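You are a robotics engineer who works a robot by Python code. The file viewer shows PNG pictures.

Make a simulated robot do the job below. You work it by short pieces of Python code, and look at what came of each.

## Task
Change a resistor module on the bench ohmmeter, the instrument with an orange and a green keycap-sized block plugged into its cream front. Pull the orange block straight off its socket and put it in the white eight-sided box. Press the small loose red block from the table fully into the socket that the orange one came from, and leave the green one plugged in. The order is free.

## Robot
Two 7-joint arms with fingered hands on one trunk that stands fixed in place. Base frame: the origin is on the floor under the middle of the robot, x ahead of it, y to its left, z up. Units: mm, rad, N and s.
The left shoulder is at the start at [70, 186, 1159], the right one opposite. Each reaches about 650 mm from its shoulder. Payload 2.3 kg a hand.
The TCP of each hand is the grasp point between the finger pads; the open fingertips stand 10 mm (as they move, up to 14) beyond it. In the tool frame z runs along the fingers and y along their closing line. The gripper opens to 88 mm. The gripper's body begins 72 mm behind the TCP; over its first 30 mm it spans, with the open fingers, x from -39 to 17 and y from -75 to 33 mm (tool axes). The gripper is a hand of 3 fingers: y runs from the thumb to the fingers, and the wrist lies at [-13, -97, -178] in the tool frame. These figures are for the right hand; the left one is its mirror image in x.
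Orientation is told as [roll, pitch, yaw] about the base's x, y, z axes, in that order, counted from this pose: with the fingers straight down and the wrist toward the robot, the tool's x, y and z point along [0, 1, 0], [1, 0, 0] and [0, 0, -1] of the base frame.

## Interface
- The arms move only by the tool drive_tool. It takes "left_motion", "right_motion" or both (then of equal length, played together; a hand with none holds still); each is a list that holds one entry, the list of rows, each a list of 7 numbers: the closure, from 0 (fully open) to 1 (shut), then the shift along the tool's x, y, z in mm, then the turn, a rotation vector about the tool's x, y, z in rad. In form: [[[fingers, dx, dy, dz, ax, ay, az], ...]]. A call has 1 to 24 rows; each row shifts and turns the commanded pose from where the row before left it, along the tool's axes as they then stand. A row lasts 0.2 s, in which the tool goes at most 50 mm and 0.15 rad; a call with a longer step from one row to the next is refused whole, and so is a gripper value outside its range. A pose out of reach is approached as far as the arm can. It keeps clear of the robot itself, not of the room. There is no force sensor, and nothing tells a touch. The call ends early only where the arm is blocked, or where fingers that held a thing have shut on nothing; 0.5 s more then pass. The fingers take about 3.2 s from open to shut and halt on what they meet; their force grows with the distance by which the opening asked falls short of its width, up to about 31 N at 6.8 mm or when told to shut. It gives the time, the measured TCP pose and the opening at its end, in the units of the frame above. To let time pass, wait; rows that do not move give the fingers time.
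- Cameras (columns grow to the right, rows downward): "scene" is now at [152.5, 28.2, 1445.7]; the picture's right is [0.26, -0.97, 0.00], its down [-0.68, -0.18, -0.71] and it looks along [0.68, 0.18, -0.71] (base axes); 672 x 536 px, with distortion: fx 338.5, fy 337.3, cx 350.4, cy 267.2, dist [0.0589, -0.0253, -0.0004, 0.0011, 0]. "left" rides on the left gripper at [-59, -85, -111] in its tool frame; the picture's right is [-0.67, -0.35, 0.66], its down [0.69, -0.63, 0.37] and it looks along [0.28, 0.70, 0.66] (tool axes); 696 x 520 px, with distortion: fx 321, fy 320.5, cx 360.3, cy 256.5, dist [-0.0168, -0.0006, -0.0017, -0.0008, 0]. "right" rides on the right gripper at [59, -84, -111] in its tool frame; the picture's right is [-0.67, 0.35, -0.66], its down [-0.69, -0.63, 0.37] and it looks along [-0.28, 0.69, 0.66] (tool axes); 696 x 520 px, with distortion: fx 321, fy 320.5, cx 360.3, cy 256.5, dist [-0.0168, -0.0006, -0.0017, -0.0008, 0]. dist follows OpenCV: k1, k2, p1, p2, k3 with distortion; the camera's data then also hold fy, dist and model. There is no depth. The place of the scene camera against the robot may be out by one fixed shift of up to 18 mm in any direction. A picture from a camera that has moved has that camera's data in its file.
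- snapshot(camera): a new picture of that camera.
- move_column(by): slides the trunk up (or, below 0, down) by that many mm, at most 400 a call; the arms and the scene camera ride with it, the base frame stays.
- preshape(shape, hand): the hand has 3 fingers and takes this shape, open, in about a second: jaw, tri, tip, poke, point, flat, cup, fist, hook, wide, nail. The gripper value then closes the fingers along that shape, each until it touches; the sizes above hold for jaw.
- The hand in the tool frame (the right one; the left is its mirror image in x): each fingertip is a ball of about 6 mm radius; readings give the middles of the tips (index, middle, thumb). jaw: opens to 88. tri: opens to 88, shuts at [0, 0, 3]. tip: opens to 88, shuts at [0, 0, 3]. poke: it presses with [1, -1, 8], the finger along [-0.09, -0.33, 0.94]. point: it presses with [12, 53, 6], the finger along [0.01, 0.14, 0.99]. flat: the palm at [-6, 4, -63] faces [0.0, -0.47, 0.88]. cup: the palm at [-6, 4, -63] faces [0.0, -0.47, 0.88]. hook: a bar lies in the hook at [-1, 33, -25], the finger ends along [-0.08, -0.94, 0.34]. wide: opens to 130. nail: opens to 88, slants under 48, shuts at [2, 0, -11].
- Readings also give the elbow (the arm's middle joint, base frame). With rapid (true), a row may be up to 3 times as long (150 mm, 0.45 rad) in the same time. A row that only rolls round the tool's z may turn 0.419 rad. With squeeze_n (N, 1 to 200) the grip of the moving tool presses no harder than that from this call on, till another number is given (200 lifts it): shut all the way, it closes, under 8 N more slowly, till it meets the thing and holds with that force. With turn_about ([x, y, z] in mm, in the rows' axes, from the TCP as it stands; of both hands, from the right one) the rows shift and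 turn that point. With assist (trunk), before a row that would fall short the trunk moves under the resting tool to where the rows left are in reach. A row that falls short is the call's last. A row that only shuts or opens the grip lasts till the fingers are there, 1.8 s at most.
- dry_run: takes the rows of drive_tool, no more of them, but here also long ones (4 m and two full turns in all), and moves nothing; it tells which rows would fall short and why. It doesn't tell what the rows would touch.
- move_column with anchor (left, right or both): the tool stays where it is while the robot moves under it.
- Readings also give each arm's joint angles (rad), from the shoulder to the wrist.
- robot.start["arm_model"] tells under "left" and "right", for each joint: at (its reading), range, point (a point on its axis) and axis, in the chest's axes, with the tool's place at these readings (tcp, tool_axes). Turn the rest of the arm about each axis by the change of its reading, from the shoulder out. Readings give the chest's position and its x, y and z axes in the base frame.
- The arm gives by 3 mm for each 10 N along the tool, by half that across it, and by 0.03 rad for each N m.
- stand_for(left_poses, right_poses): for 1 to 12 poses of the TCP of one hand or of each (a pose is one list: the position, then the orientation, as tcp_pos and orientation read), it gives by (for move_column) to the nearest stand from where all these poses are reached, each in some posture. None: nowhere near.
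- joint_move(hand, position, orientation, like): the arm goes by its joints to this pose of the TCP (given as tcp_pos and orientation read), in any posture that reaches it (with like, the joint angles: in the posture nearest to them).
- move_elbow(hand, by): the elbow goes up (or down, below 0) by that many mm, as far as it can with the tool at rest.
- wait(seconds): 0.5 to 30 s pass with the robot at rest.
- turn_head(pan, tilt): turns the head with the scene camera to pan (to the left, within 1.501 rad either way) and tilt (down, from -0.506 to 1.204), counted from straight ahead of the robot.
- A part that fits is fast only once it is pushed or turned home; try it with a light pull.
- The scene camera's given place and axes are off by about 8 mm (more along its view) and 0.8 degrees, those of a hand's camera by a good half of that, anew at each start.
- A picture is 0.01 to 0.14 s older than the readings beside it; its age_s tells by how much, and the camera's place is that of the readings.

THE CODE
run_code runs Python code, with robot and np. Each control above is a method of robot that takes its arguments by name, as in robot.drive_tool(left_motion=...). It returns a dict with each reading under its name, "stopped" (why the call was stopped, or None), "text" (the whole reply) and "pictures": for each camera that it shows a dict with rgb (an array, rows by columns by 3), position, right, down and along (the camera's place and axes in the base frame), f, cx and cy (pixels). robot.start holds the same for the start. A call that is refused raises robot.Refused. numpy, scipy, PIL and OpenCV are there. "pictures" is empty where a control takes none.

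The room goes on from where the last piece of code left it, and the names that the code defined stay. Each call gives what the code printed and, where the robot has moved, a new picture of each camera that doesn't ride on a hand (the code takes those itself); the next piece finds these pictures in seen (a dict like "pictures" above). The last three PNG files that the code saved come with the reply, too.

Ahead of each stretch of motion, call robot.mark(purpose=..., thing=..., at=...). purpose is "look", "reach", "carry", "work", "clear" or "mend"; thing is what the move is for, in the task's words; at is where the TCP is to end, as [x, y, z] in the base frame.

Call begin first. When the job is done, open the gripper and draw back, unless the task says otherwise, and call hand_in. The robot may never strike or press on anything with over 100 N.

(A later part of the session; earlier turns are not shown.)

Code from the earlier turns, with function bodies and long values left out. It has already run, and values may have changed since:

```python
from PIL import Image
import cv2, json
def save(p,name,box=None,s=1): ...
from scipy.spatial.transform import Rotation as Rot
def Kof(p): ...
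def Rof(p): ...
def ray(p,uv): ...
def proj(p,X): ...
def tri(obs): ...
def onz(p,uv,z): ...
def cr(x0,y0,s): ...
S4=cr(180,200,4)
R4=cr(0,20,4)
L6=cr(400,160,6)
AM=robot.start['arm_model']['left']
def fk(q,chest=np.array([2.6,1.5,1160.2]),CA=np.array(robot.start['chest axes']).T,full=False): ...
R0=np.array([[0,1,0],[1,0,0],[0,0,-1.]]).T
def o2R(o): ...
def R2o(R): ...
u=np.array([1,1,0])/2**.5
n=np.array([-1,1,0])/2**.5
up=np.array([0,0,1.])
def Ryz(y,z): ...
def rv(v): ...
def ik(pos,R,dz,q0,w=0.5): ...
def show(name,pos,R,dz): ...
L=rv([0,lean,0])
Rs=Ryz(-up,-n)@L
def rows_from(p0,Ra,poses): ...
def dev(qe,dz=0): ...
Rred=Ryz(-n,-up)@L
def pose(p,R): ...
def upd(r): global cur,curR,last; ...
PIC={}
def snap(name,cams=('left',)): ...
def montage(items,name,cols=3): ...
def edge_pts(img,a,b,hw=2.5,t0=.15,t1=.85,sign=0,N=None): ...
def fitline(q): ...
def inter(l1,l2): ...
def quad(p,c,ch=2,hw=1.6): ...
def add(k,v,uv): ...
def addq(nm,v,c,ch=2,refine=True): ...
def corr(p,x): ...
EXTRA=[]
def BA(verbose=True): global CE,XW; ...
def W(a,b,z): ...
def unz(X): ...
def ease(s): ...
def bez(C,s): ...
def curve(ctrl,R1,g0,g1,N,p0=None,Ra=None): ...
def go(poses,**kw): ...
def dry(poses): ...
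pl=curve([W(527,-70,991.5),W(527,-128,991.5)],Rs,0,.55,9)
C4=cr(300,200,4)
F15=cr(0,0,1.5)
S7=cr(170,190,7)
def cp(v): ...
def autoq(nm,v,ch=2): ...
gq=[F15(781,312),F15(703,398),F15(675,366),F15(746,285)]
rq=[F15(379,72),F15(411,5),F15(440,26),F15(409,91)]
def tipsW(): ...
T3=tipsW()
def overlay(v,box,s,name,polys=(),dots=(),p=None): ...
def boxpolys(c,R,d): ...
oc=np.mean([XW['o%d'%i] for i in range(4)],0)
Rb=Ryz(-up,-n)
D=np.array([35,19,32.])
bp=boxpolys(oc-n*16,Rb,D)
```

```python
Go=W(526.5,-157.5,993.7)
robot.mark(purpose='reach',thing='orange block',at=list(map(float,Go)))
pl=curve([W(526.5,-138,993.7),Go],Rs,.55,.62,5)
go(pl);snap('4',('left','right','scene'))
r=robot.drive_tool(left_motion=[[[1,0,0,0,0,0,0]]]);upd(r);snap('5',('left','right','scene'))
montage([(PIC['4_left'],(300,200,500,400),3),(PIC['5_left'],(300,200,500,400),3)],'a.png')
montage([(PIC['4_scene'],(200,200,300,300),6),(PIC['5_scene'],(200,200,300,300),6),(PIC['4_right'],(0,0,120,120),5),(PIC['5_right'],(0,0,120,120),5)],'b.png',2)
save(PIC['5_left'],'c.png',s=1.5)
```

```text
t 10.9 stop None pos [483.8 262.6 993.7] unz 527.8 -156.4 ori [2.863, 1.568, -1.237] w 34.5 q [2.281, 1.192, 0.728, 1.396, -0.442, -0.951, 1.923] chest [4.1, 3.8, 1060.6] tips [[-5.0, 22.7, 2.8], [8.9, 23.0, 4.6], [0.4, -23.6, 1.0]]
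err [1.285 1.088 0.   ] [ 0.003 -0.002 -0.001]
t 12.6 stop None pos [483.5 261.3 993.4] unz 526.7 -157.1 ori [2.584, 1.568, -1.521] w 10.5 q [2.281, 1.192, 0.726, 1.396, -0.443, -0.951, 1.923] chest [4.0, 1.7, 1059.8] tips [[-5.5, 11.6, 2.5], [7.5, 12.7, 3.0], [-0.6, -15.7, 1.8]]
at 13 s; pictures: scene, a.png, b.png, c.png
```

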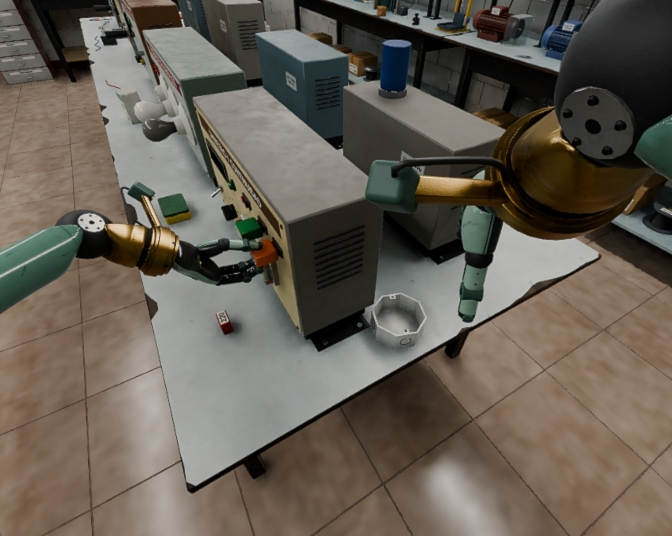

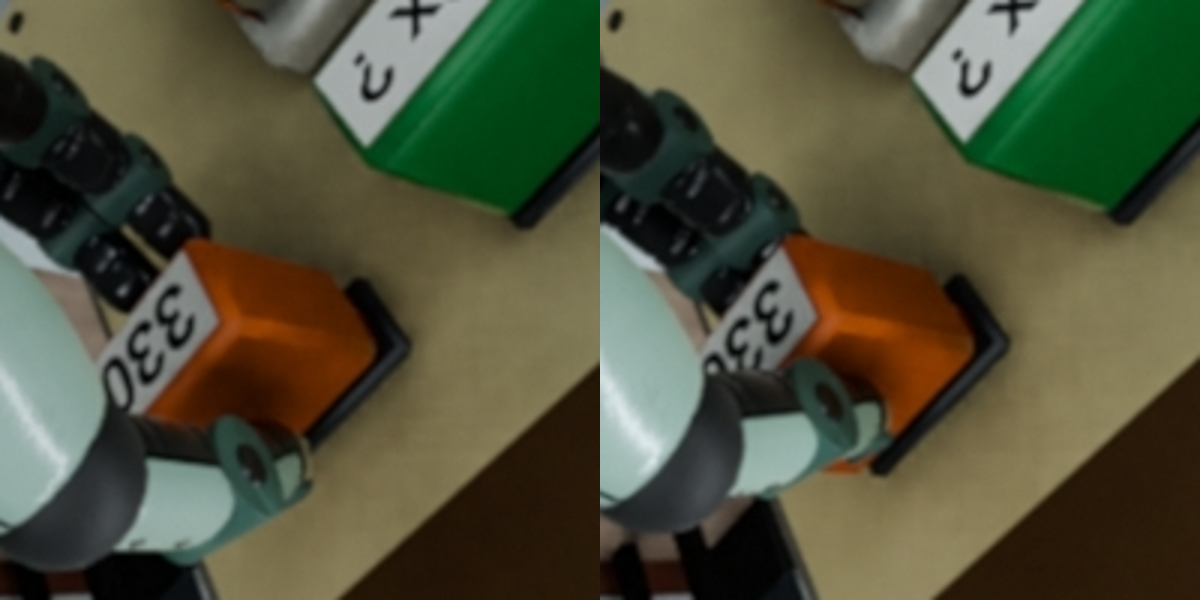

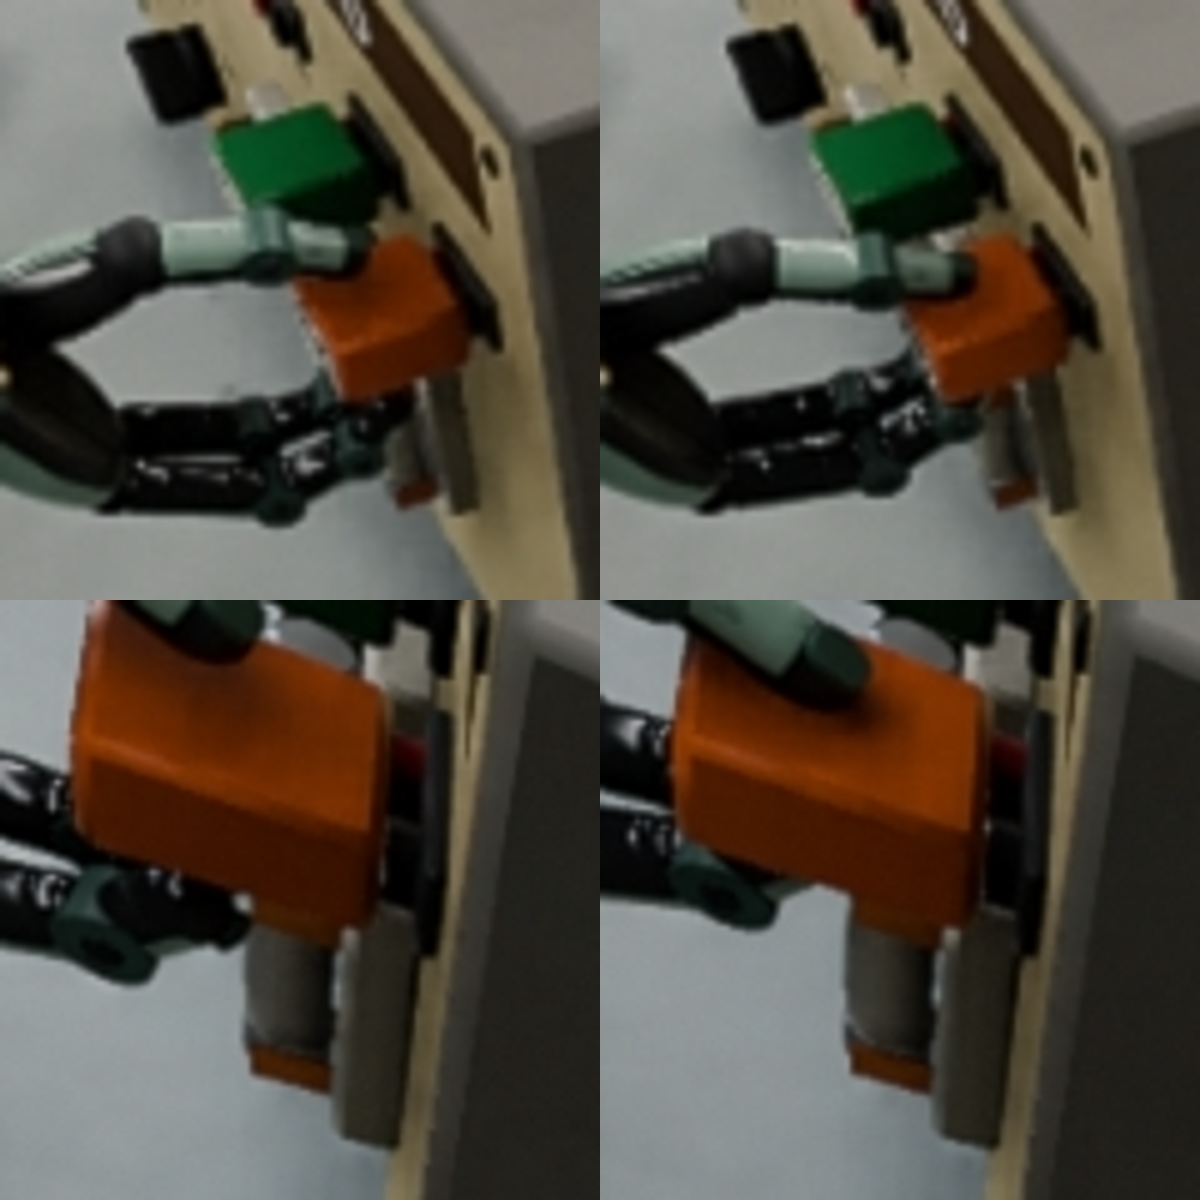

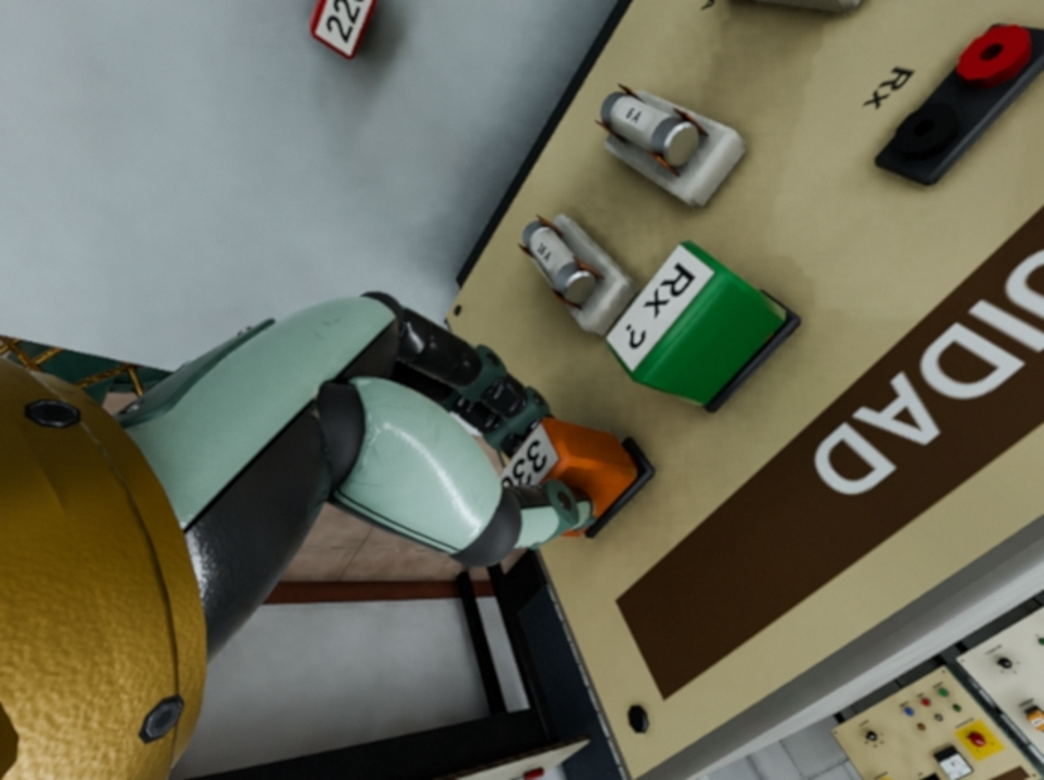

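```python
cmdP=W(527.3,-157,993.8);cmdR=Rs.copy();Pseat=cmdP.copy();q_seat=np.array(last['left_joint angles'])
def go(poses,**kw):
    global cmdP,cmdR
    rows=rows_from(cmdP,cmdR,poses);r=robot.drive_tool(left_motion=[rows],**kw);upd(r)
    cmdP,cmdR=poses[-1][1].copy(),poses[-1][2].copy()
    print('err',unz(cur-cmdP),Rot.from_matrix(cmdR.T@curR).as_rotvec());return r
def dry(poses):
    rows=rows_from(cmdP,cmdR,poses);a=np.array(rows);print('max step',np.linalg.norm(a[:,1:4],axis=1).max(),np.linalg.norm(a[:,4:],axis=1).max());t=robot.dry_run(left_motion=[rows])['text'];print(t);return 'would fall short' not in t
def curve(ctrl,R1,g0,g1,N,p0=None,Ra=None):
    p0=cmdP if p0 is None else p0;Ra=cmdR if Ra is None else Ra
    w=Rot.from_matrix(Ra.T@R1).as_rotvec()
    return [(g0+(g1-g0)*min(1,(i+1)/N*1.3),bez([p0]+list(ctrl),ease((i+1)/N)),Ra@rv(w*ease((i+1)/N))) for i in range(N)]
robot.mark(purpose='work',thing='orange block',at=list(map(float,cmdP+40*n)))
go([(1,cmdP+n*d,Rs) for d in (2,5,9,14,21,30,40)]);snap('6',('left','right','scene'))
save(PIC['6_left'],'a.png',(300,200,550,420),4)
montage([(PIC['6_scene'],(200,200,300,300),6),(PIC['6_right'],(0,0,120,120),5)],'b.png',2)
```

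```text
t 15.1 stop None pos [455.8 290.8 994.5] unz 527.9 -116.7 ori [-0.249, 1.568, 1.937] w 9.9 q [2.412, 1.337, 0.679, 1.433, -0.555, -1.058, 1.943] chest [3.6, 3.4, 1059.3] tips [[-5.5, 11.6, 2.5], [8.4, 11.8, 4.0], [-0.6, -15.7, 1.8]]
err [0.626 0.327 0.7  ] [-0.003 -0.004  0.001]
at 15 s; pictures: scene, a.png, b.png
```

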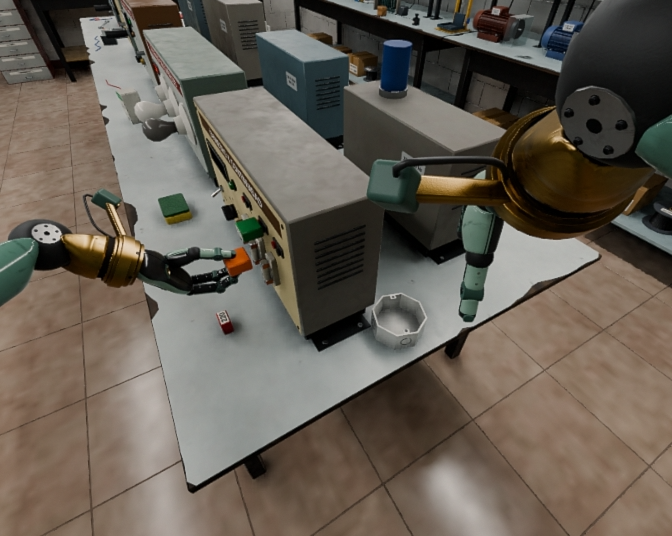

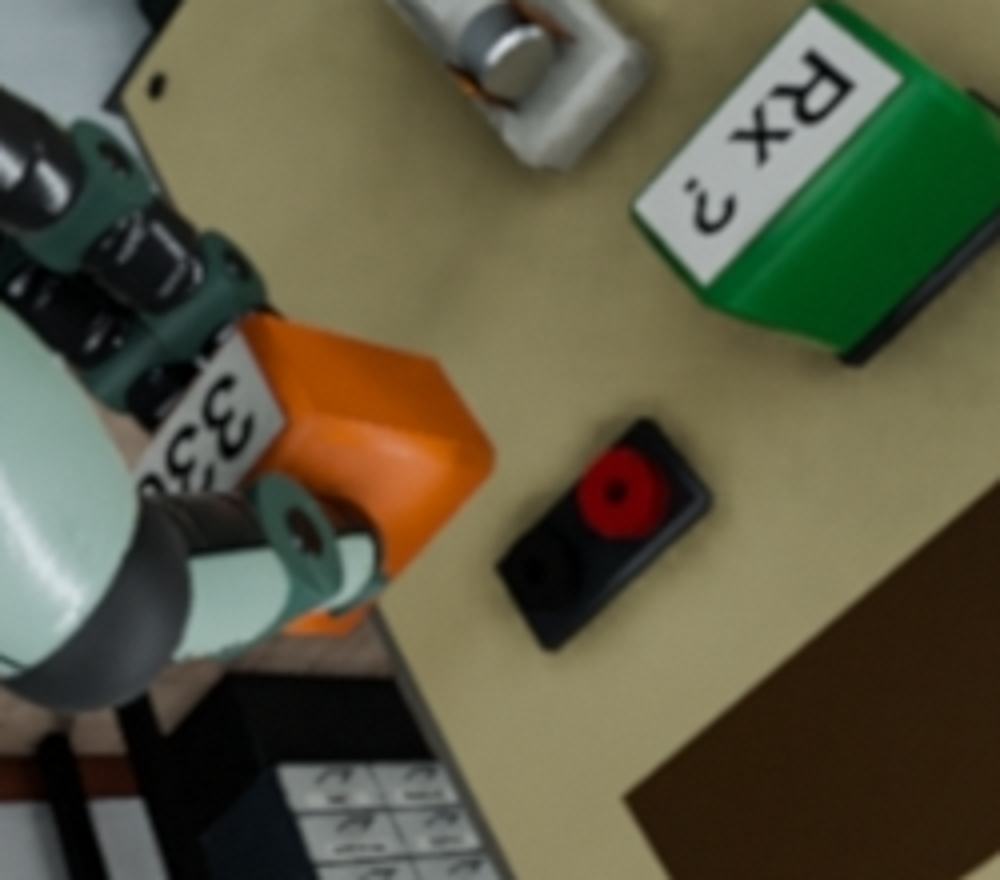

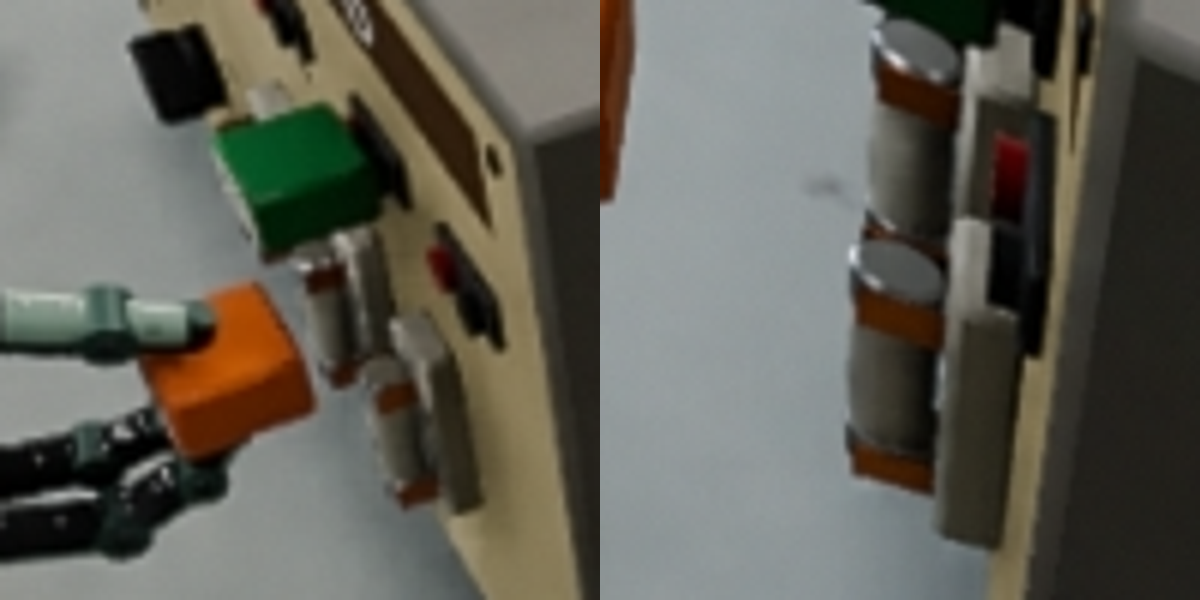

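```python
montage([(PIC['5_left'],(310,250,450,380),5),(PIC['6_left'],(310,250,450,380),5)],'a.png')
montage([(PIC['5_scene'],(215,220,295,295),8),(PIC['6_scene'],(190,228,270,303),8)],'b.png',2)
```

```text
at 15 s; pictures: a.png, b.png
```

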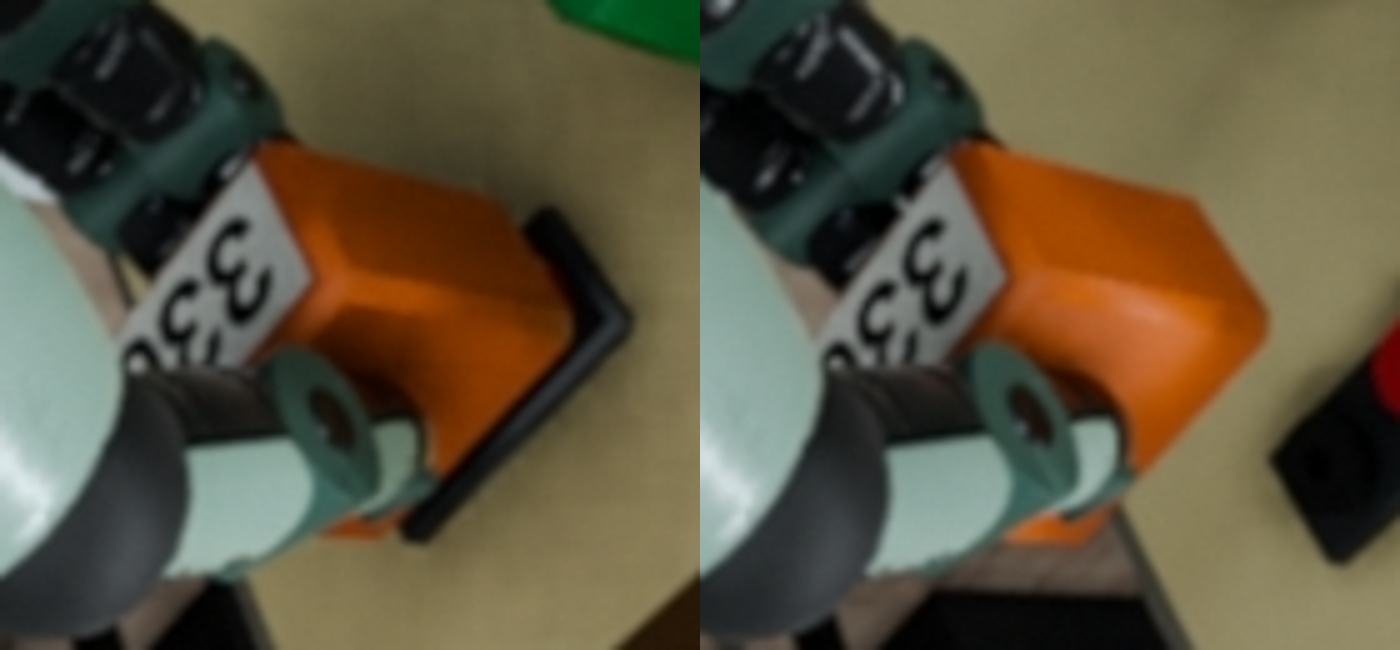

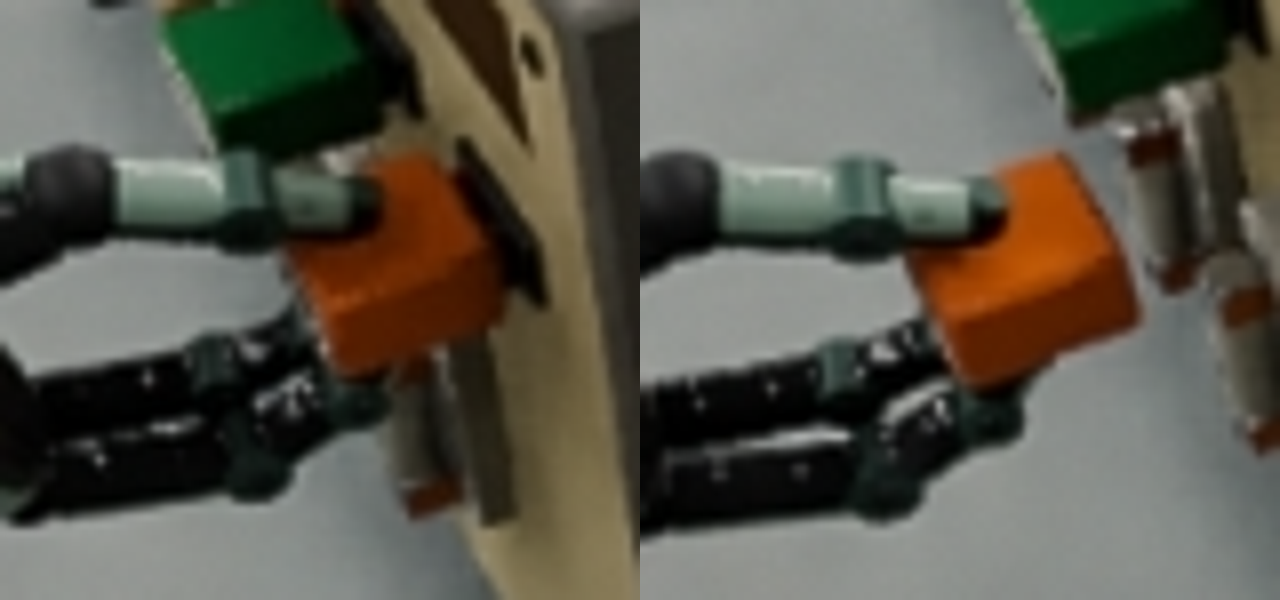

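```python
rim=[(835,900),(922,930),(973,1010),(955,1090),(873,1135),(775,1105),(717,1020),(745,940)]
rimS=[(795,495),(862,487),(925,520),(954,580),(918,637),(840,654),(775,617),(758,555)]
L8=cr(540,110,8);rimL=[(135,395),(203,255),(370,155),(567,152),(668,258),(600,412),(402,520),(212,503)]
RB=np.array([tri([(cp('0_right'),R4(*a)),(cp('0_scene'),S4(*b)),(cp('0_left'),L8(*c))])[0] for a,b,c in zip(rim,rimS,rimL)]);print(RB,RB.mean(0))
SPH=[([0,0,8],27),([0,0,-30],32),([0,-20,-70],45),([5,-45,-110],48),([10,-75,-150],48),([13,-97,-178],45),([-59,-85,-111],32)]
def dbox(X):
    q=unz(X);return np.linalg.norm(np.maximum(0,np.maximum(np.array([478,-355,770])-q,q-np.array([960,-186,1070]))))
def dblk(X):
    q=unz(X);return np.linalg.norm(np.maximum(0,np.maximum(np.array([570,-190,880])-q,q-np.array([960,-145,1005]))))
def check(poses,q=None,every=2):
    q=np.array(last['left_joint angles']) if q is None else q
    for i,(g,p,R) in enumerate(poses):
        q,e,pt=ik(p,R,-100,q);cl=[min(dbox(p+R@np.array(c)),dblk(p+R@np.array(c)))-r for c,r in SPH];zmin=min((p+R@np.array(c))[2]-r for c,r in SPH)
        if i%every==every-1: print(i,p.round(),q.round(2),round(e,1),'wr',pt[5].round(),'clear',round(min(cl)),int(np.argmin(cl)),'zmin',round(zmin))
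    return q
Rbox=rv([0,0,np.radians(-25)])@R0@L
w=Rot.from_matrix(Rs.T@Rbox).as_rotvec();print(w,np.linalg.norm(w))
a7=np.array(AM['tool_axes'])@np.array(AM['axis'][6]);print(a7)
if w@a7>0: w=w*(1-2*np.pi/np.linalg.norm(w))
Pb=np.array([559,40,862.])
C=[cmdP,cmdP+np.array([-70,10,5]),np.array([400,170,975]),np.array([545,40,950]),Pb]
plb=[(1,bez(C,s),Rs@rv(w*s)) for s in np.linspace(0,1,25)[1:]]
check(plb);dry(plb)
```

```text
[[599.569  78.636 819.576]
 [614.908  43.726 821.111]
 [604.182   5.314 817.945]
 [569.478 -13.118 816.847]
 [529.488   0.865 819.688]
 [511.447  36.971 820.715]
 [525.541  74.32  816.986]
 [561.088  90.736 815.931]] [564.463  39.681 818.6  ]
[-0.706  2.032  1.939] 2.895395736810861
[ 0.    -0.602 -0.799]
1 [436. 288. 994.] [ 2.42  1.34  0.7   1.41 -0.61 -1.15  1.75] 0.0 wr [ 337.  430. 1101.] clear 42 0 zmin 964
3 [424. 276. 993.] [ 2.44  1.33  0.71  1.46 -0.69 -1.18  1.6 ] 0.0 wr [ 338.  418. 1110.] clear 48 0 zmin 964
5 [419. 256. 989.] [ 2.44  1.29  0.73  1.52 -0.76 -1.16  1.48] 0.0 wr [ 345.  394. 1118.] clear 38 0 zmin 960
7 [422. 231. 984.] [ 2.41  1.2   0.75  1.57 -0.81 -1.1   1.37] 0.0 wr [ 357.  361. 1125.] clear 24 0 zmin 954
9 [431. 201. 977.] [ 2.36  1.07  0.79  1.6  -0.85 -1.02  1.27] 0.0 wr [ 373.  321. 1130.] clear 9 1 zmin 946
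11 [446. 169. 969.] [ 2.29  0.91  0.83  1.58 -0.91 -0.95  1.19] 0.0 wr [ 392.  277. 1132.] clear -16 2 zmin 937
13 [466. 138. 958.] [ 2.22  0.73  0.87  1.5  -0.97 -0.89  1.1 ] 0.0 wr [ 412.  230. 1130.] clear -23 3 zmin 925
15 [488. 107. 945.] [ 2.14  0.54  0.9   1.39 -1.03 -0.85  0.99] 0.0 wr [ 431.  185. 1124.] clear -10 3 zmin 911
17 [511.  81. 930.] [ 2.06  0.37  0.92  1.24 -1.09 -0.83  0.86] 0.0 wr [ 448.  142. 1113.] clear 3 3 zmin 895
19 [532.  59. 911.] [ 1.97  0.22  0.92  1.08 -1.16 -0.8   0.7 ] 0.0 wr [ 461.  107. 1095.] clear 14 2 zmin 876
21 [549.  45. 889.] [ 1.89  0.1   0.9   0.96 -1.24 -0.74  0.56] 0.0 wr [ 467.   80. 1071.] clear 21 2 zmin 854
23 [559.  40. 862.] [ 1.83  0.03  0.83  0.94 -1.37 -0.63  0.49] 0.0 wr [ 464.   64. 1039.] clear 27 0 zmin 827
max step 19.884295939315606 0.12064148903378637
every row is in reach
left fingertips at the last pose, as now bent (base frame): [[567.0, 31.0, 858.0], [574.0, 43.0, 860.0], [545.0, 46.0, 860.0]]
at 15 s; pictures: scene
```

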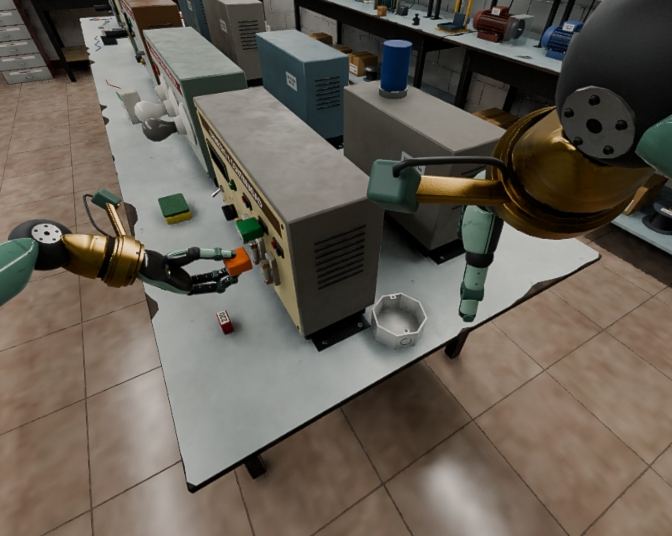

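```python
RH=[([330,-12,1145],15),([430,-12,1145],22),([330,-12,1190],25),([430,-12,1190],28),([370,-15,1230],50),([320,-20,1280],55),([295,45,1249],35)]
def clear(p,R):
    o=[];h=[]
    for c,r in SPH:
        X=p+R@np.array(c);o.append(min(dbox(X),dblk(X))-r);h.append(min(np.linalg.norm(X-np.array(a))-b for a,b in RH)-r)
    return min(o),min(h)
Pb=np.array([560,38,860.])
for C in ([cmdP,cmdP+np.array([-75,0,0]),np.array([360,105,965]),np.array([535,30,935]),Pb],[cmdP,cmdP+np.array([-80,-5,0]),np.array([345,90,955]),np.array([530,25,925]),Pb]):
    plb=[(1,bez(C,s),Rs@rv(w*s)) for s in np.linspace(0,1,23)[1:]]
    print(np.array([clear(p,R) for g,p,R in plb]).round().T)
check(plb);dry(plb)
```

```text
[[ 35.  46.  46.  43.  39.  37.  36.  30.  23.  11.   6.   7.   9.  15.
   20.  24.  27.  28.  28.  28.  28.  28.]
 [281. 276. 268. 259. 249. 238. 224. 201. 178. 149. 122.  96.  74.  57.
   46.  43.  49.  58.  54.  54.  59.  68.]]
[[ 36.  46.  46.  44.  42.  41.  43.  36.  29.  20.  17.  17.  20.  25.
   29.  32.  34.  34.  33.  31.  29.  28.]
 [281. 274. 266. 257. 246. 236. 218. 194. 172. 143. 116.  91.  70.  55.
   46.  45.  52.  57.  53.  54.  60.  68.]]
1 [429. 280. 992.] [ 2.45  1.38  0.69  1.48 -0.66 -1.13  1.78] 0.0 wr [ 332.  422. 1099.] clear 46 0 zmin 962
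3 [411. 256. 987.] [ 2.5   1.4   0.7   1.62 -0.79 -1.14  1.68] 0.0 wr [ 327.  397. 1106.] clear 44 0 zmin 959
5 [401. 224. 980.] [ 2.5   1.35  0.71  1.75 -0.89 -1.08  1.6 ] 0.0 wr [ 330.  360. 1112.] clear 41 0 zmin 950
7 [401. 187. 971.] [ 2.45  1.21  0.74  1.83 -0.95 -0.97  1.53] 0.0 wr [ 339.  314. 1116.] clear 36 1 zmin 940
9 [411. 150. 960.] [ 2.37  1.02  0.78  1.85 -1.02 -0.86  1.47] 0.0 wr [ 355.  264. 1118.] clear 20 2 zmin 928
11 [430. 115. 947.] [ 2.28  0.8   0.83  1.78 -1.08 -0.79  1.4 ] 0.0 wr [ 376.  214. 1116.] clear 17 3 zmin 915
13 [455.  84. 934.] [ 2.19  0.59  0.87  1.63 -1.15 -0.76  1.28] 0.0 wr [ 400.  167. 1110.] clear 25 3 zmin 900
15 [485.  61. 918.] [ 2.09  0.39  0.91  1.43 -1.2  -0.77  1.11] 0.0 wr [ 425.  127. 1100.] clear 32 3 zmin 884
17 [516.  45. 901.] [ 1.98  0.23  0.92  1.21 -1.25 -0.77  0.88] 0.0 wr [ 446.   95. 1085.] clear 34 2 zmin 866
19 [542.  37. 882.] [ 1.88  0.1   0.92  1.01 -1.31 -0.74  0.65] 0.0 wr [ 461.   73. 1064.] clear 31 2 zmin 847
21 [560.  38. 860.] [ 1.8   0.03  0.88  0.92 -1.41 -0.66  0.48] 0.0 wr [ 465.   62. 1037.] clear 28 2 zmin 825
max step 21.041175308904457 0.1316088971277667
every row is in reach
left fingertips at the last pose, as now bent (base frame): [[568.0, 30.0, 856.0], [575.0, 41.0, 858.0], [546.0, 44.0, 858.0]]
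at 15 s; pictures: scene
```

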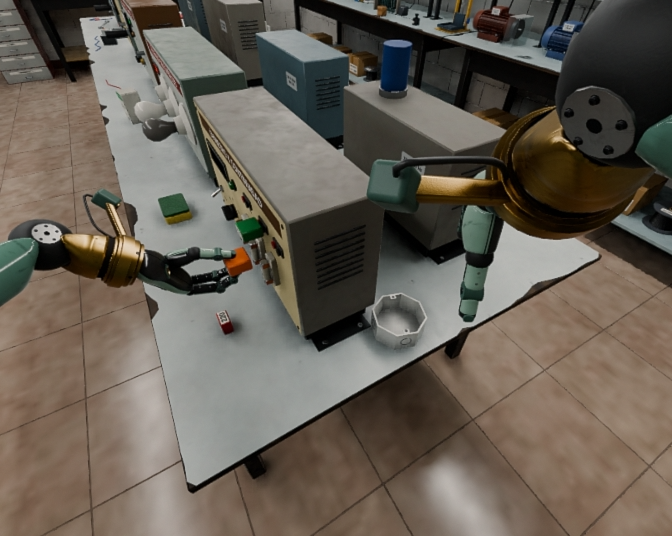

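```python
C=[cmdP,cmdP+np.array([-80,-5,0]),np.array([338,85,955]),np.array([528,24,925]),Pb]
plb=[(1,bez(C,s),Rs@rv(w*s)) for s in np.linspace(0,1,23)[1:]]
print(np.array([clear(p,R) for g,p,R in plb]).min(0))
if dry(plb):
    robot.mark(purpose='carry',thing='orange block',at=[562,39,793])
    go(plb);print(last['left_elbow']);snap('7',('left','right','scene'))
    save(PIC['7_left'],'a.png',s=1.5);save(PIC['7_right'],'b.png',(100,130,350,340),4)
```

```text
[20.759 44.518]
max step 21.029130040052326 0.1316088971277667
every row is in reach
left fingertips at the last pose, as now bent (base frame): [[568.0, 29.0, 856.0], [575.0, 41.0, 857.0], [546.0, 44.0, 858.0]]
t 20.5 stop None pos [561.1  37.4 860. ] unz 423.2 -370.3 ori [0.174, -0.003, -0.438] w 9.8 q [1.84, 0.045, 0.85, 0.99, -1.435, -0.637, 0.548] chest [4.8, -1.0, 1060.8] tips [[-5.5, 11.6, 2.5], [8.2, 11.0, 4.0], [-0.6, -15.7, 1.8]]
err [ 0.354 -1.202  0.   ] [-0.003 -0.001  0.001]
[294.0, 180.8, 1104.6]
at 21 s; pictures: scene, a.png, b.png
```

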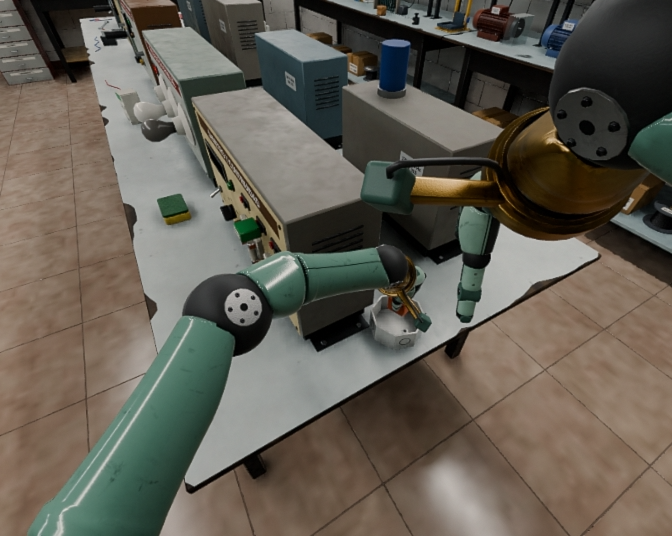

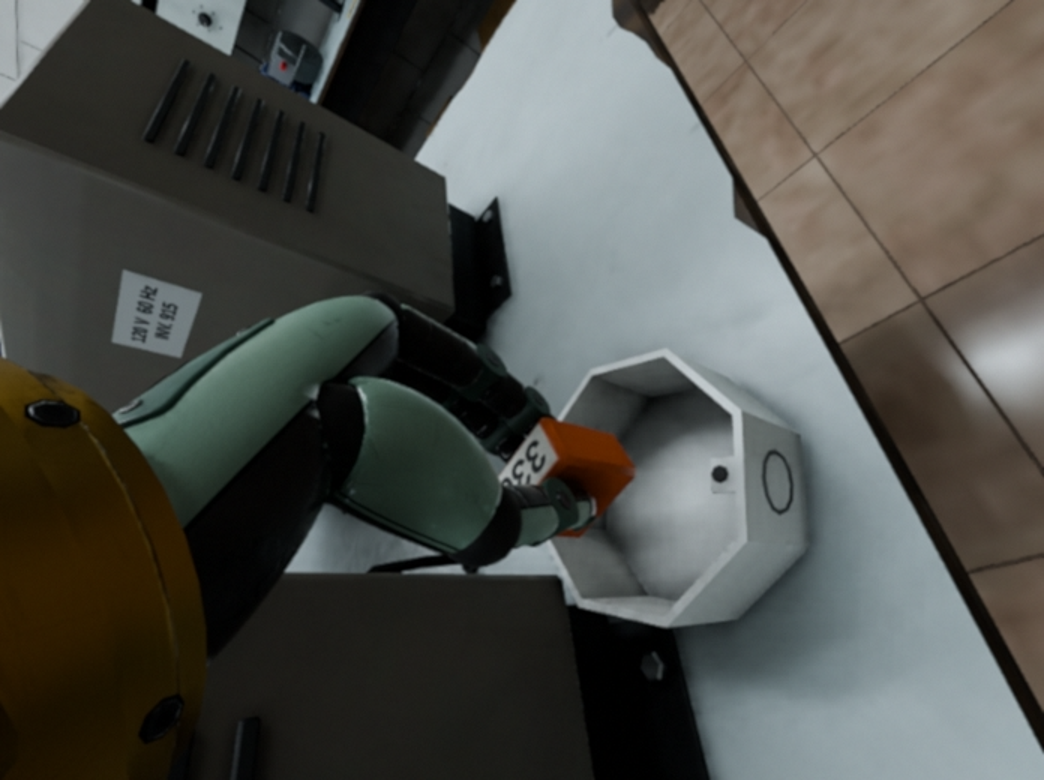

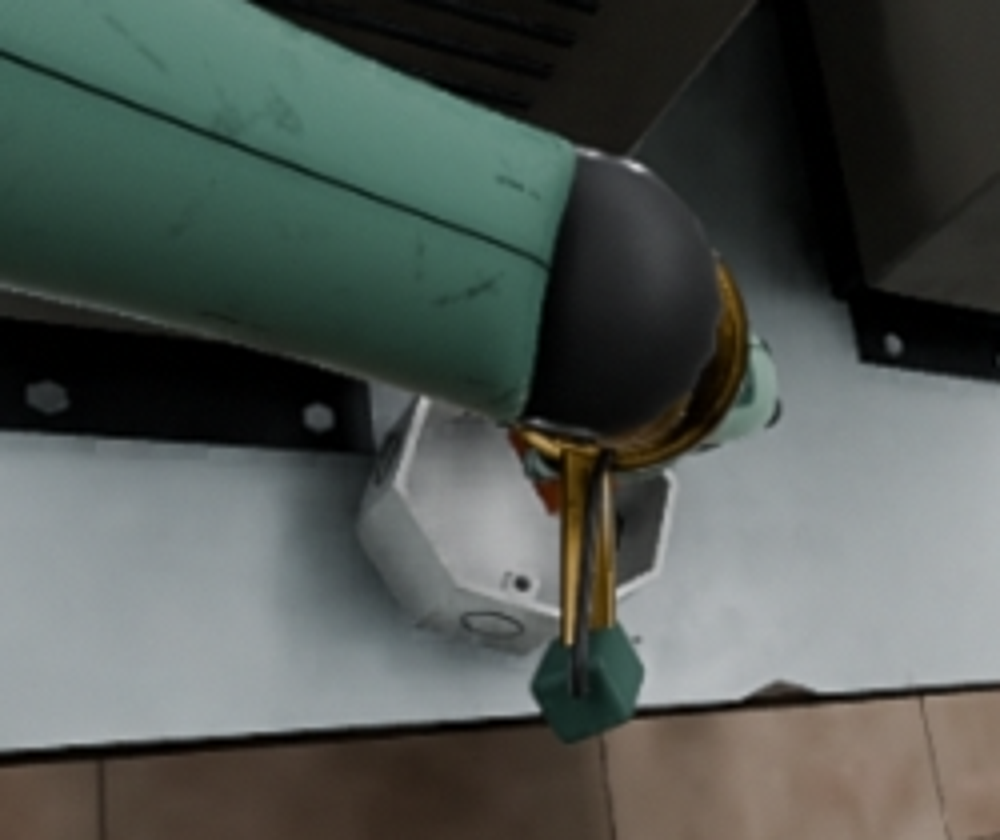

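```python
R7=cr(100,130,4)
print('hole',tri([(cp('7_left'),F15(720,473)),(cp('7_right'),R7(522,582)),(cp('0_right'),R4(829,1105)),(cp('0_left'),L8(598,333))]))
print('bolt2',tri([(cp('7_left'),F15(650,666)),(cp('7_right'),R7(318,416)),(cp('0_left'),L6(1008,208))]))
rim7={2:(590,371),3:(666,350),4:(741,411),5:(747,540),6:(668,626),7:(578,605)}
for i,q in rim7.items(): print(i,tri([(cp('7_left'),F15(*q)),(cp('0_right'),R4(*rim[i])),(cp('0_left'),L8(*rimL[i]))]))
for top,bot in [((741,411),(800,433)),((747,540),(807,549)),((668,626),(738,619))]:
    T=onz(cp('7_left'),F15(*top),820);zs=np.arange(750,800,.2);e=np.linalg.norm(proj(cp('7_left'),[[T[0],T[1],z] for z in zs])-F15(*bot),axis=1);print(T,zs[e.argmin()],e.min())
T=onz(cp('7_left'),F15(594,375),820);e=np.linalg.norm(proj(cp('7_left'),[[T[0],T[1],z] for z in zs])-F15(648,398),axis=1);print('floor',zs[e.argmin()],e.min())
pl=curve([np.array([564,39,840]),np.array([564,39,794.5])],Rbox,1,1,6);dry(pl);check(pl)
```

```text
hole (array([528.874,  20.272, 816.737]), [array([1.1, 1.7]), array([-0.3,  0.5]), array([ 0.5, -0.2]), array([-0.4, -0.3])])
bolt2 (array([548.375, 111.386, 777.473]), [array([0.8, 0.7]), array([0. , 0.2]), array([-0.4, -0.2])])
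2 (array([605.307,   3.808, 816.282]), [array([1.5, 1.6]), array([ 0.2, -0.5]), array([ 0.4, -0.6])])
3 (array([569.97 , -14.085, 814.925]), [array([1.4, 1.8]), array([ 0.2, -0.1]), array([ 0. , -0.5])])
4 (array([531.607,  -1.099, 814.483]), [array([0.8, 1.7]), array([ 0.5, -0.1]), array([ 0.1, -0.1])])
5 (array([513.8  ,  35.125, 816.256]), [array([-0.7,  0.4]), array([-0. ,  0.6]), array([-0.4, -0. ])])
6 (array([526.592,  73.821, 815.655]), [array([0.5, 0.7]), array([0.1, 0.3]), array([-0.4, -0.1])])
7 (array([561.258,  90.452, 817.914]), [array([2.7, 1.9]), array([ 0.5, -1.1]), array([ 0.4, -0.4])])
[529.096  -1.573 820.   ] 776.8000000000061 1.3337913958292753
[511.796  33.996 820.   ] 777.2000000000062 2.688397691850967
[524.558  71.637 820.   ] 775.6000000000058 0.6049161792174274
floor 781.6000000000072 2.0627392561049764
max step 14.416242174813982 6.057721635676573e-17
every row is in reach
left fingertips at the last pose, as now bent (base frame): [[572.0, 31.0, 791.0], [578.0, 42.0, 792.0], [550.0, 45.0, 792.0]]
1 [562.  39. 846.] [ 1.76  0.02  0.86  0.88 -1.41 -0.63  0.48] 0.0 wr [ 467.   63. 1023.] clear 27 2 zmin 811
3 [564.  39. 819.] [ 1.68 -0.01  0.84  0.82 -1.43 -0.59  0.48] 0.0 wr [468.  63. 997.] clear 25 2 zmin 784
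5 [564.  39. 794.] [ 1.6  -0.03  0.83  0.74 -1.44 -0.55  0.46] 0.0 wr [469.  63. 972.] clear 25 2 zmin 760
at 21 s; pictures: scene
```

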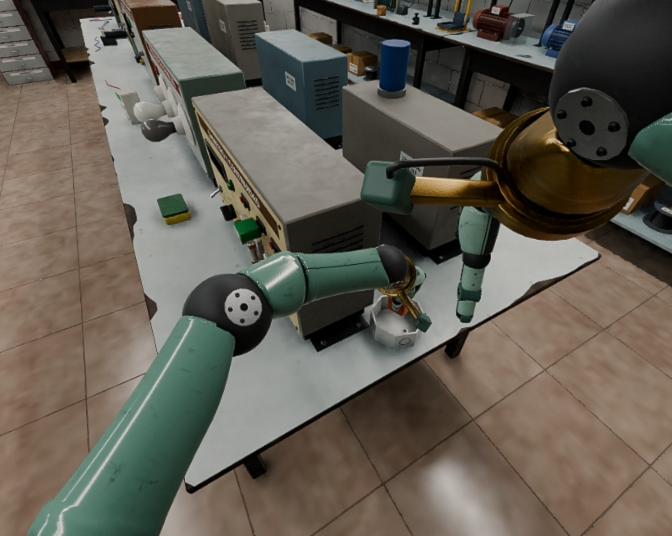

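```python
Pd=np.array([564,38,795.3])
robot.mark(purpose='carry',thing='orange block',at=list(map(float,Pd)))
go(curve([np.array([564,38,815]),Pd],Rbox,1,1,6));snap('8')
if last['stopped'] is None:
    robot.mark(purpose='clear',thing='orange block',at=[560,38,860])
    go([(.63,cmdP,cmdR)]);snap('9')
    montage([(PIC['8_left'],(250,170,560,480),2),(PIC['9_left'],(250,170,560,480),2)],'a.png')
```

```text
t 22.2 stop None pos [565.6  38.4 796.4] unz 427.1 -372.8 ori [0.174, -0.003, -0.438] w 9.8 q [1.646, -0.026, 0.782, 0.812, -1.456, -0.525, 0.538] chest [3.8, 0.0, 1060.9] tips [[-5.5, 11.6, 2.5], [8.2, 11.0, 4.0], [-0.6, -15.7, 1.8]]
err [ 1.414 -0.849  1.1  ] [-0.003 -0.001  0.001]
t 23.4 stop None pos [565.   37.7 794.7] unz 426.2 -372.9 ori [0.174, -0.003, -0.438] w 31.8 q [1.646, -0.026, 0.778, 0.817, -1.459, -0.522, 0.545] chest [5.2, 0.9, 1060.6] tips [[-5.0, 22.2, 4.2], [8.8, 22.8, 3.8], [-0.3, -23.8, 3.4]]
err [ 0.495 -0.919 -0.6  ] [-0.003 -0.001  0.001]
at 23 s; pictures: scene, a.png
```

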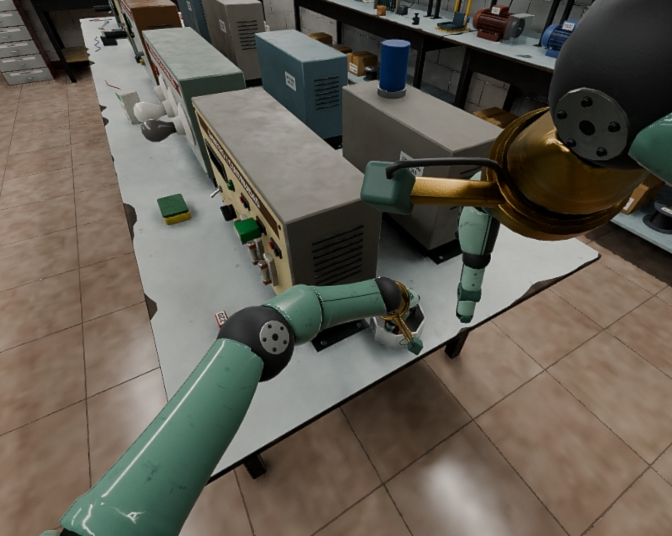

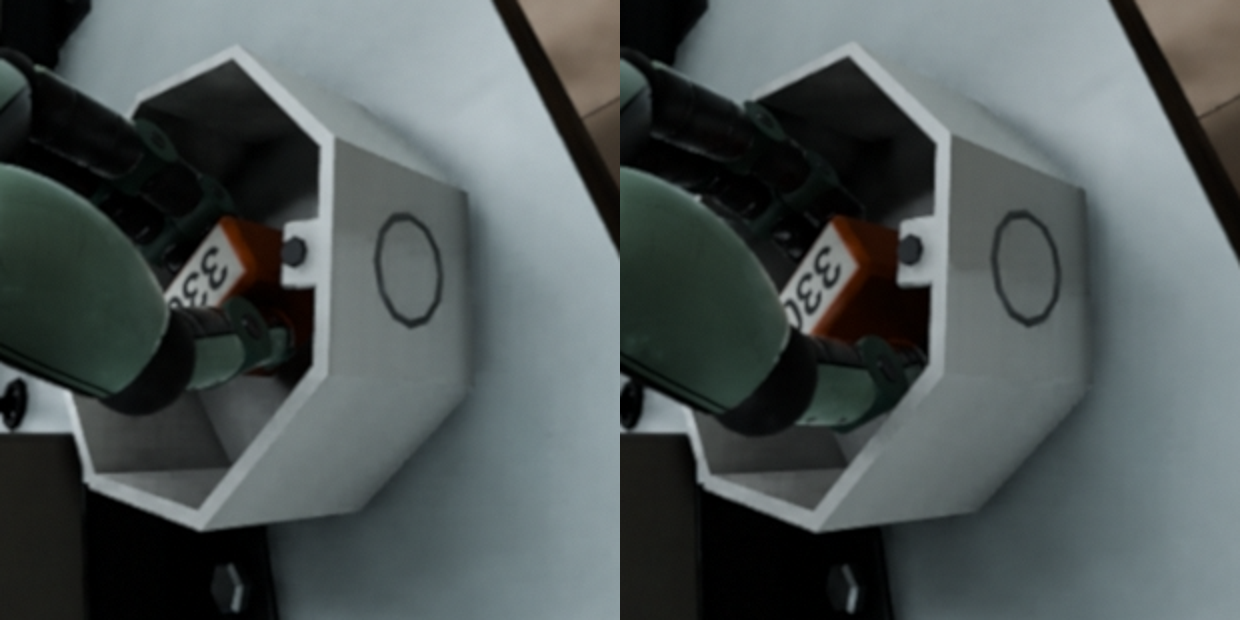

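```python
rc=np.mean([XW['r%d'%i] for i in range(4)],0);print(unz(rc))
Pr=W(598.6,-76.5,830)
up1=[(.63,cmdP+np.array([0,0,d]),Rbox) for d in (10,26,44)]
C=[up1[-1][1],np.array([560,38,915]),np.array([340,60,900]),np.array([350,250,900]),np.array([470,375,900]),Pr]
N=19
plr=[(.63-.05*s,bez(C,s),rv([0,0,np.radians(-20*s**2)])@Rbox) for s in np.linspace(0,1,N+1)[1:]]
print(np.abs(plr[-1][2]-Rred).max())
print(np.array([clear(p,R) for g,p,R in up1+plr]).round().T)
qq=check(up1+plr);dry(up1+plr)
```

```text
[600.639 -75.909 802.721]
2.220446049250313e-16
[[ 26.  26.  26.  29.  36.  46.  55.  62.  64.  63.  56.  45.  37.  35.
   40.  53.  49.  40.  37.  38.  38.  39.]
 [116. 102.  86.  71.  59.  55.  60.  75.  91. 107. 129. 148. 169. 193.
  219. 247. 275. 302. 327. 349. 367. 381.]]
1 [564.  38. 821.] [ 1.69 -0.01  0.83  0.81 -1.41 -0.59  0.47] 0.0 wr [469.  62. 999.] clear 26 2 zmin 786
3 [558.  39. 857.] [ 1.82  0.03  0.84  0.95 -1.4  -0.63  0.51] 0.0 wr [ 462.   63. 1034.] clear 29 0 zmin 822
5 [523.  48. 880.] [ 2.03  0.13  0.77  1.32 -1.52 -0.6   0.77] 0.0 wr [ 428.   73. 1058.] clear 46 0 zmin 845
7 [477.  71. 893.] [ 2.21  0.27  0.71  1.7  -1.72 -0.57  1.03] 0.0 wr [ 383.   98. 1070.] clear 62 0 zmin 858
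9 [437. 110. 898.] [ 2.34  0.47  0.65  1.99 -1.9  -0.58  1.13] 0.0 wr [ 343.  138. 1075.] clear 63 0 zmin 863
11 [412. 160. 899.] [ 2.47  0.69  0.5   2.15 -1.95 -0.54  1.  ] 0.0 wr [ 319.  192. 1076.] clear 45 0 zmin 864
13 [406. 218. 896.] [ 2.63  0.86  0.26  2.13 -1.78 -0.42  0.59] 0.0 wr [ 314.  253. 1073.] clear 35 1 zmin 861
15 [417. 275. 890.] [ 2.62  1.1   0.27  1.93 -1.41 -0.51 -0.07] 0.0 wr [ 327.  315. 1067.] clear 53 1 zmin 855
17 [439. 325. 879.] [ 2.39  1.19  0.48  1.62 -1.09 -0.61 -0.61] 0.0 wr [ 351.  369. 1056.] clear 40 1 zmin 844
19 [464. 359. 860.] [ 2.05  1.13  0.72  1.27 -0.78 -0.7  -1.05] 0.0 wr [ 379.  408. 1037.] clear 38 1 zmin 825
21 [477. 369. 830.] [ 1.78  1.04  0.88  1.   -0.58 -0.77 -1.34] 0.0 wr [ 396.  425. 1007.] clear 39 1 zmin 795
max step 29.583936745629618 0.035776832312349176
every row is in reach
left fingertips at the last pose, as now bent (base frame): [[490.0, 351.0, 825.0], [501.0, 360.0, 828.0], [461.0, 387.0, 827.0]]
at 23 s; pictures: scene
```

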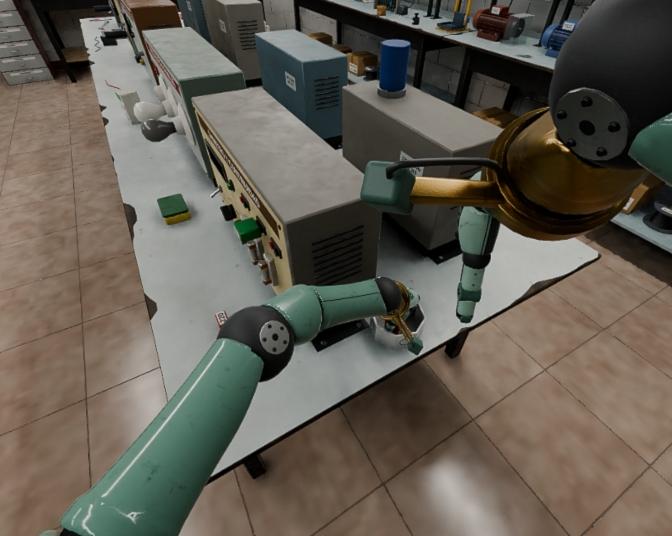

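```python
C=[up1[-1][1],np.array([558,40,910]),np.array([355,80,900]),np.array([345,245,900]),np.array([470,375,900]),Pr]
plr=[(.63-.05*s,bez(C,s),rv([0,0,np.radians(-20*s**2)])@Rbox) for s in np.linspace(0,1,N+1)[1:]]
print(np.array([clear(p,R) for g,p,R in plr]).min(0))
if dry(up1+plr):
    robot.mark(purpose='reach',thing='red block',at=list(map(float,W(598.6,-76.5,793))))
    go(up1+plr);snap('10',('left','right','scene'))
    save(PIC['10_left'],'a.png',s=1.5);save(PIC['10_left'],'b.png',(330,230,530,400),5)
    print(proj(cp('10_left'),[XW['r%d'%i] for i in range(4)]))
```

```text
[28.44  59.113]
max step 28.435009442141588 0.035776832312349176
every row is in reach
left fingertips at the last pose, as now bent (base frame): [[490.0, 351.0, 826.0], [501.0, 360.0, 828.0], [461.0, 387.0, 827.0]]
t 29.0 stop None pos [477.1 369.6 829.6] unz 598.7 -76.0 ori [0.177, -0.005, -0.787] w 35.6 q [1.857, 1.066, 0.801, 1.073, -0.567, -0.742, -1.333] chest [4.0, 3.5, 1058.9] tips [[-4.8, 23.4, 3.8], [8.5, 24.7, 4.0], [0.6, -24.6, 2.3]]
err [ 0.107  0.486 -0.4  ] [-0.005  0.002  0.001]
[[426.322 310.013]
 [389.832 348.71 ]
 [378.77  326.512]
 [411.434 288.498]]
at 29 s; pictures: scene, a.png, b.png
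```

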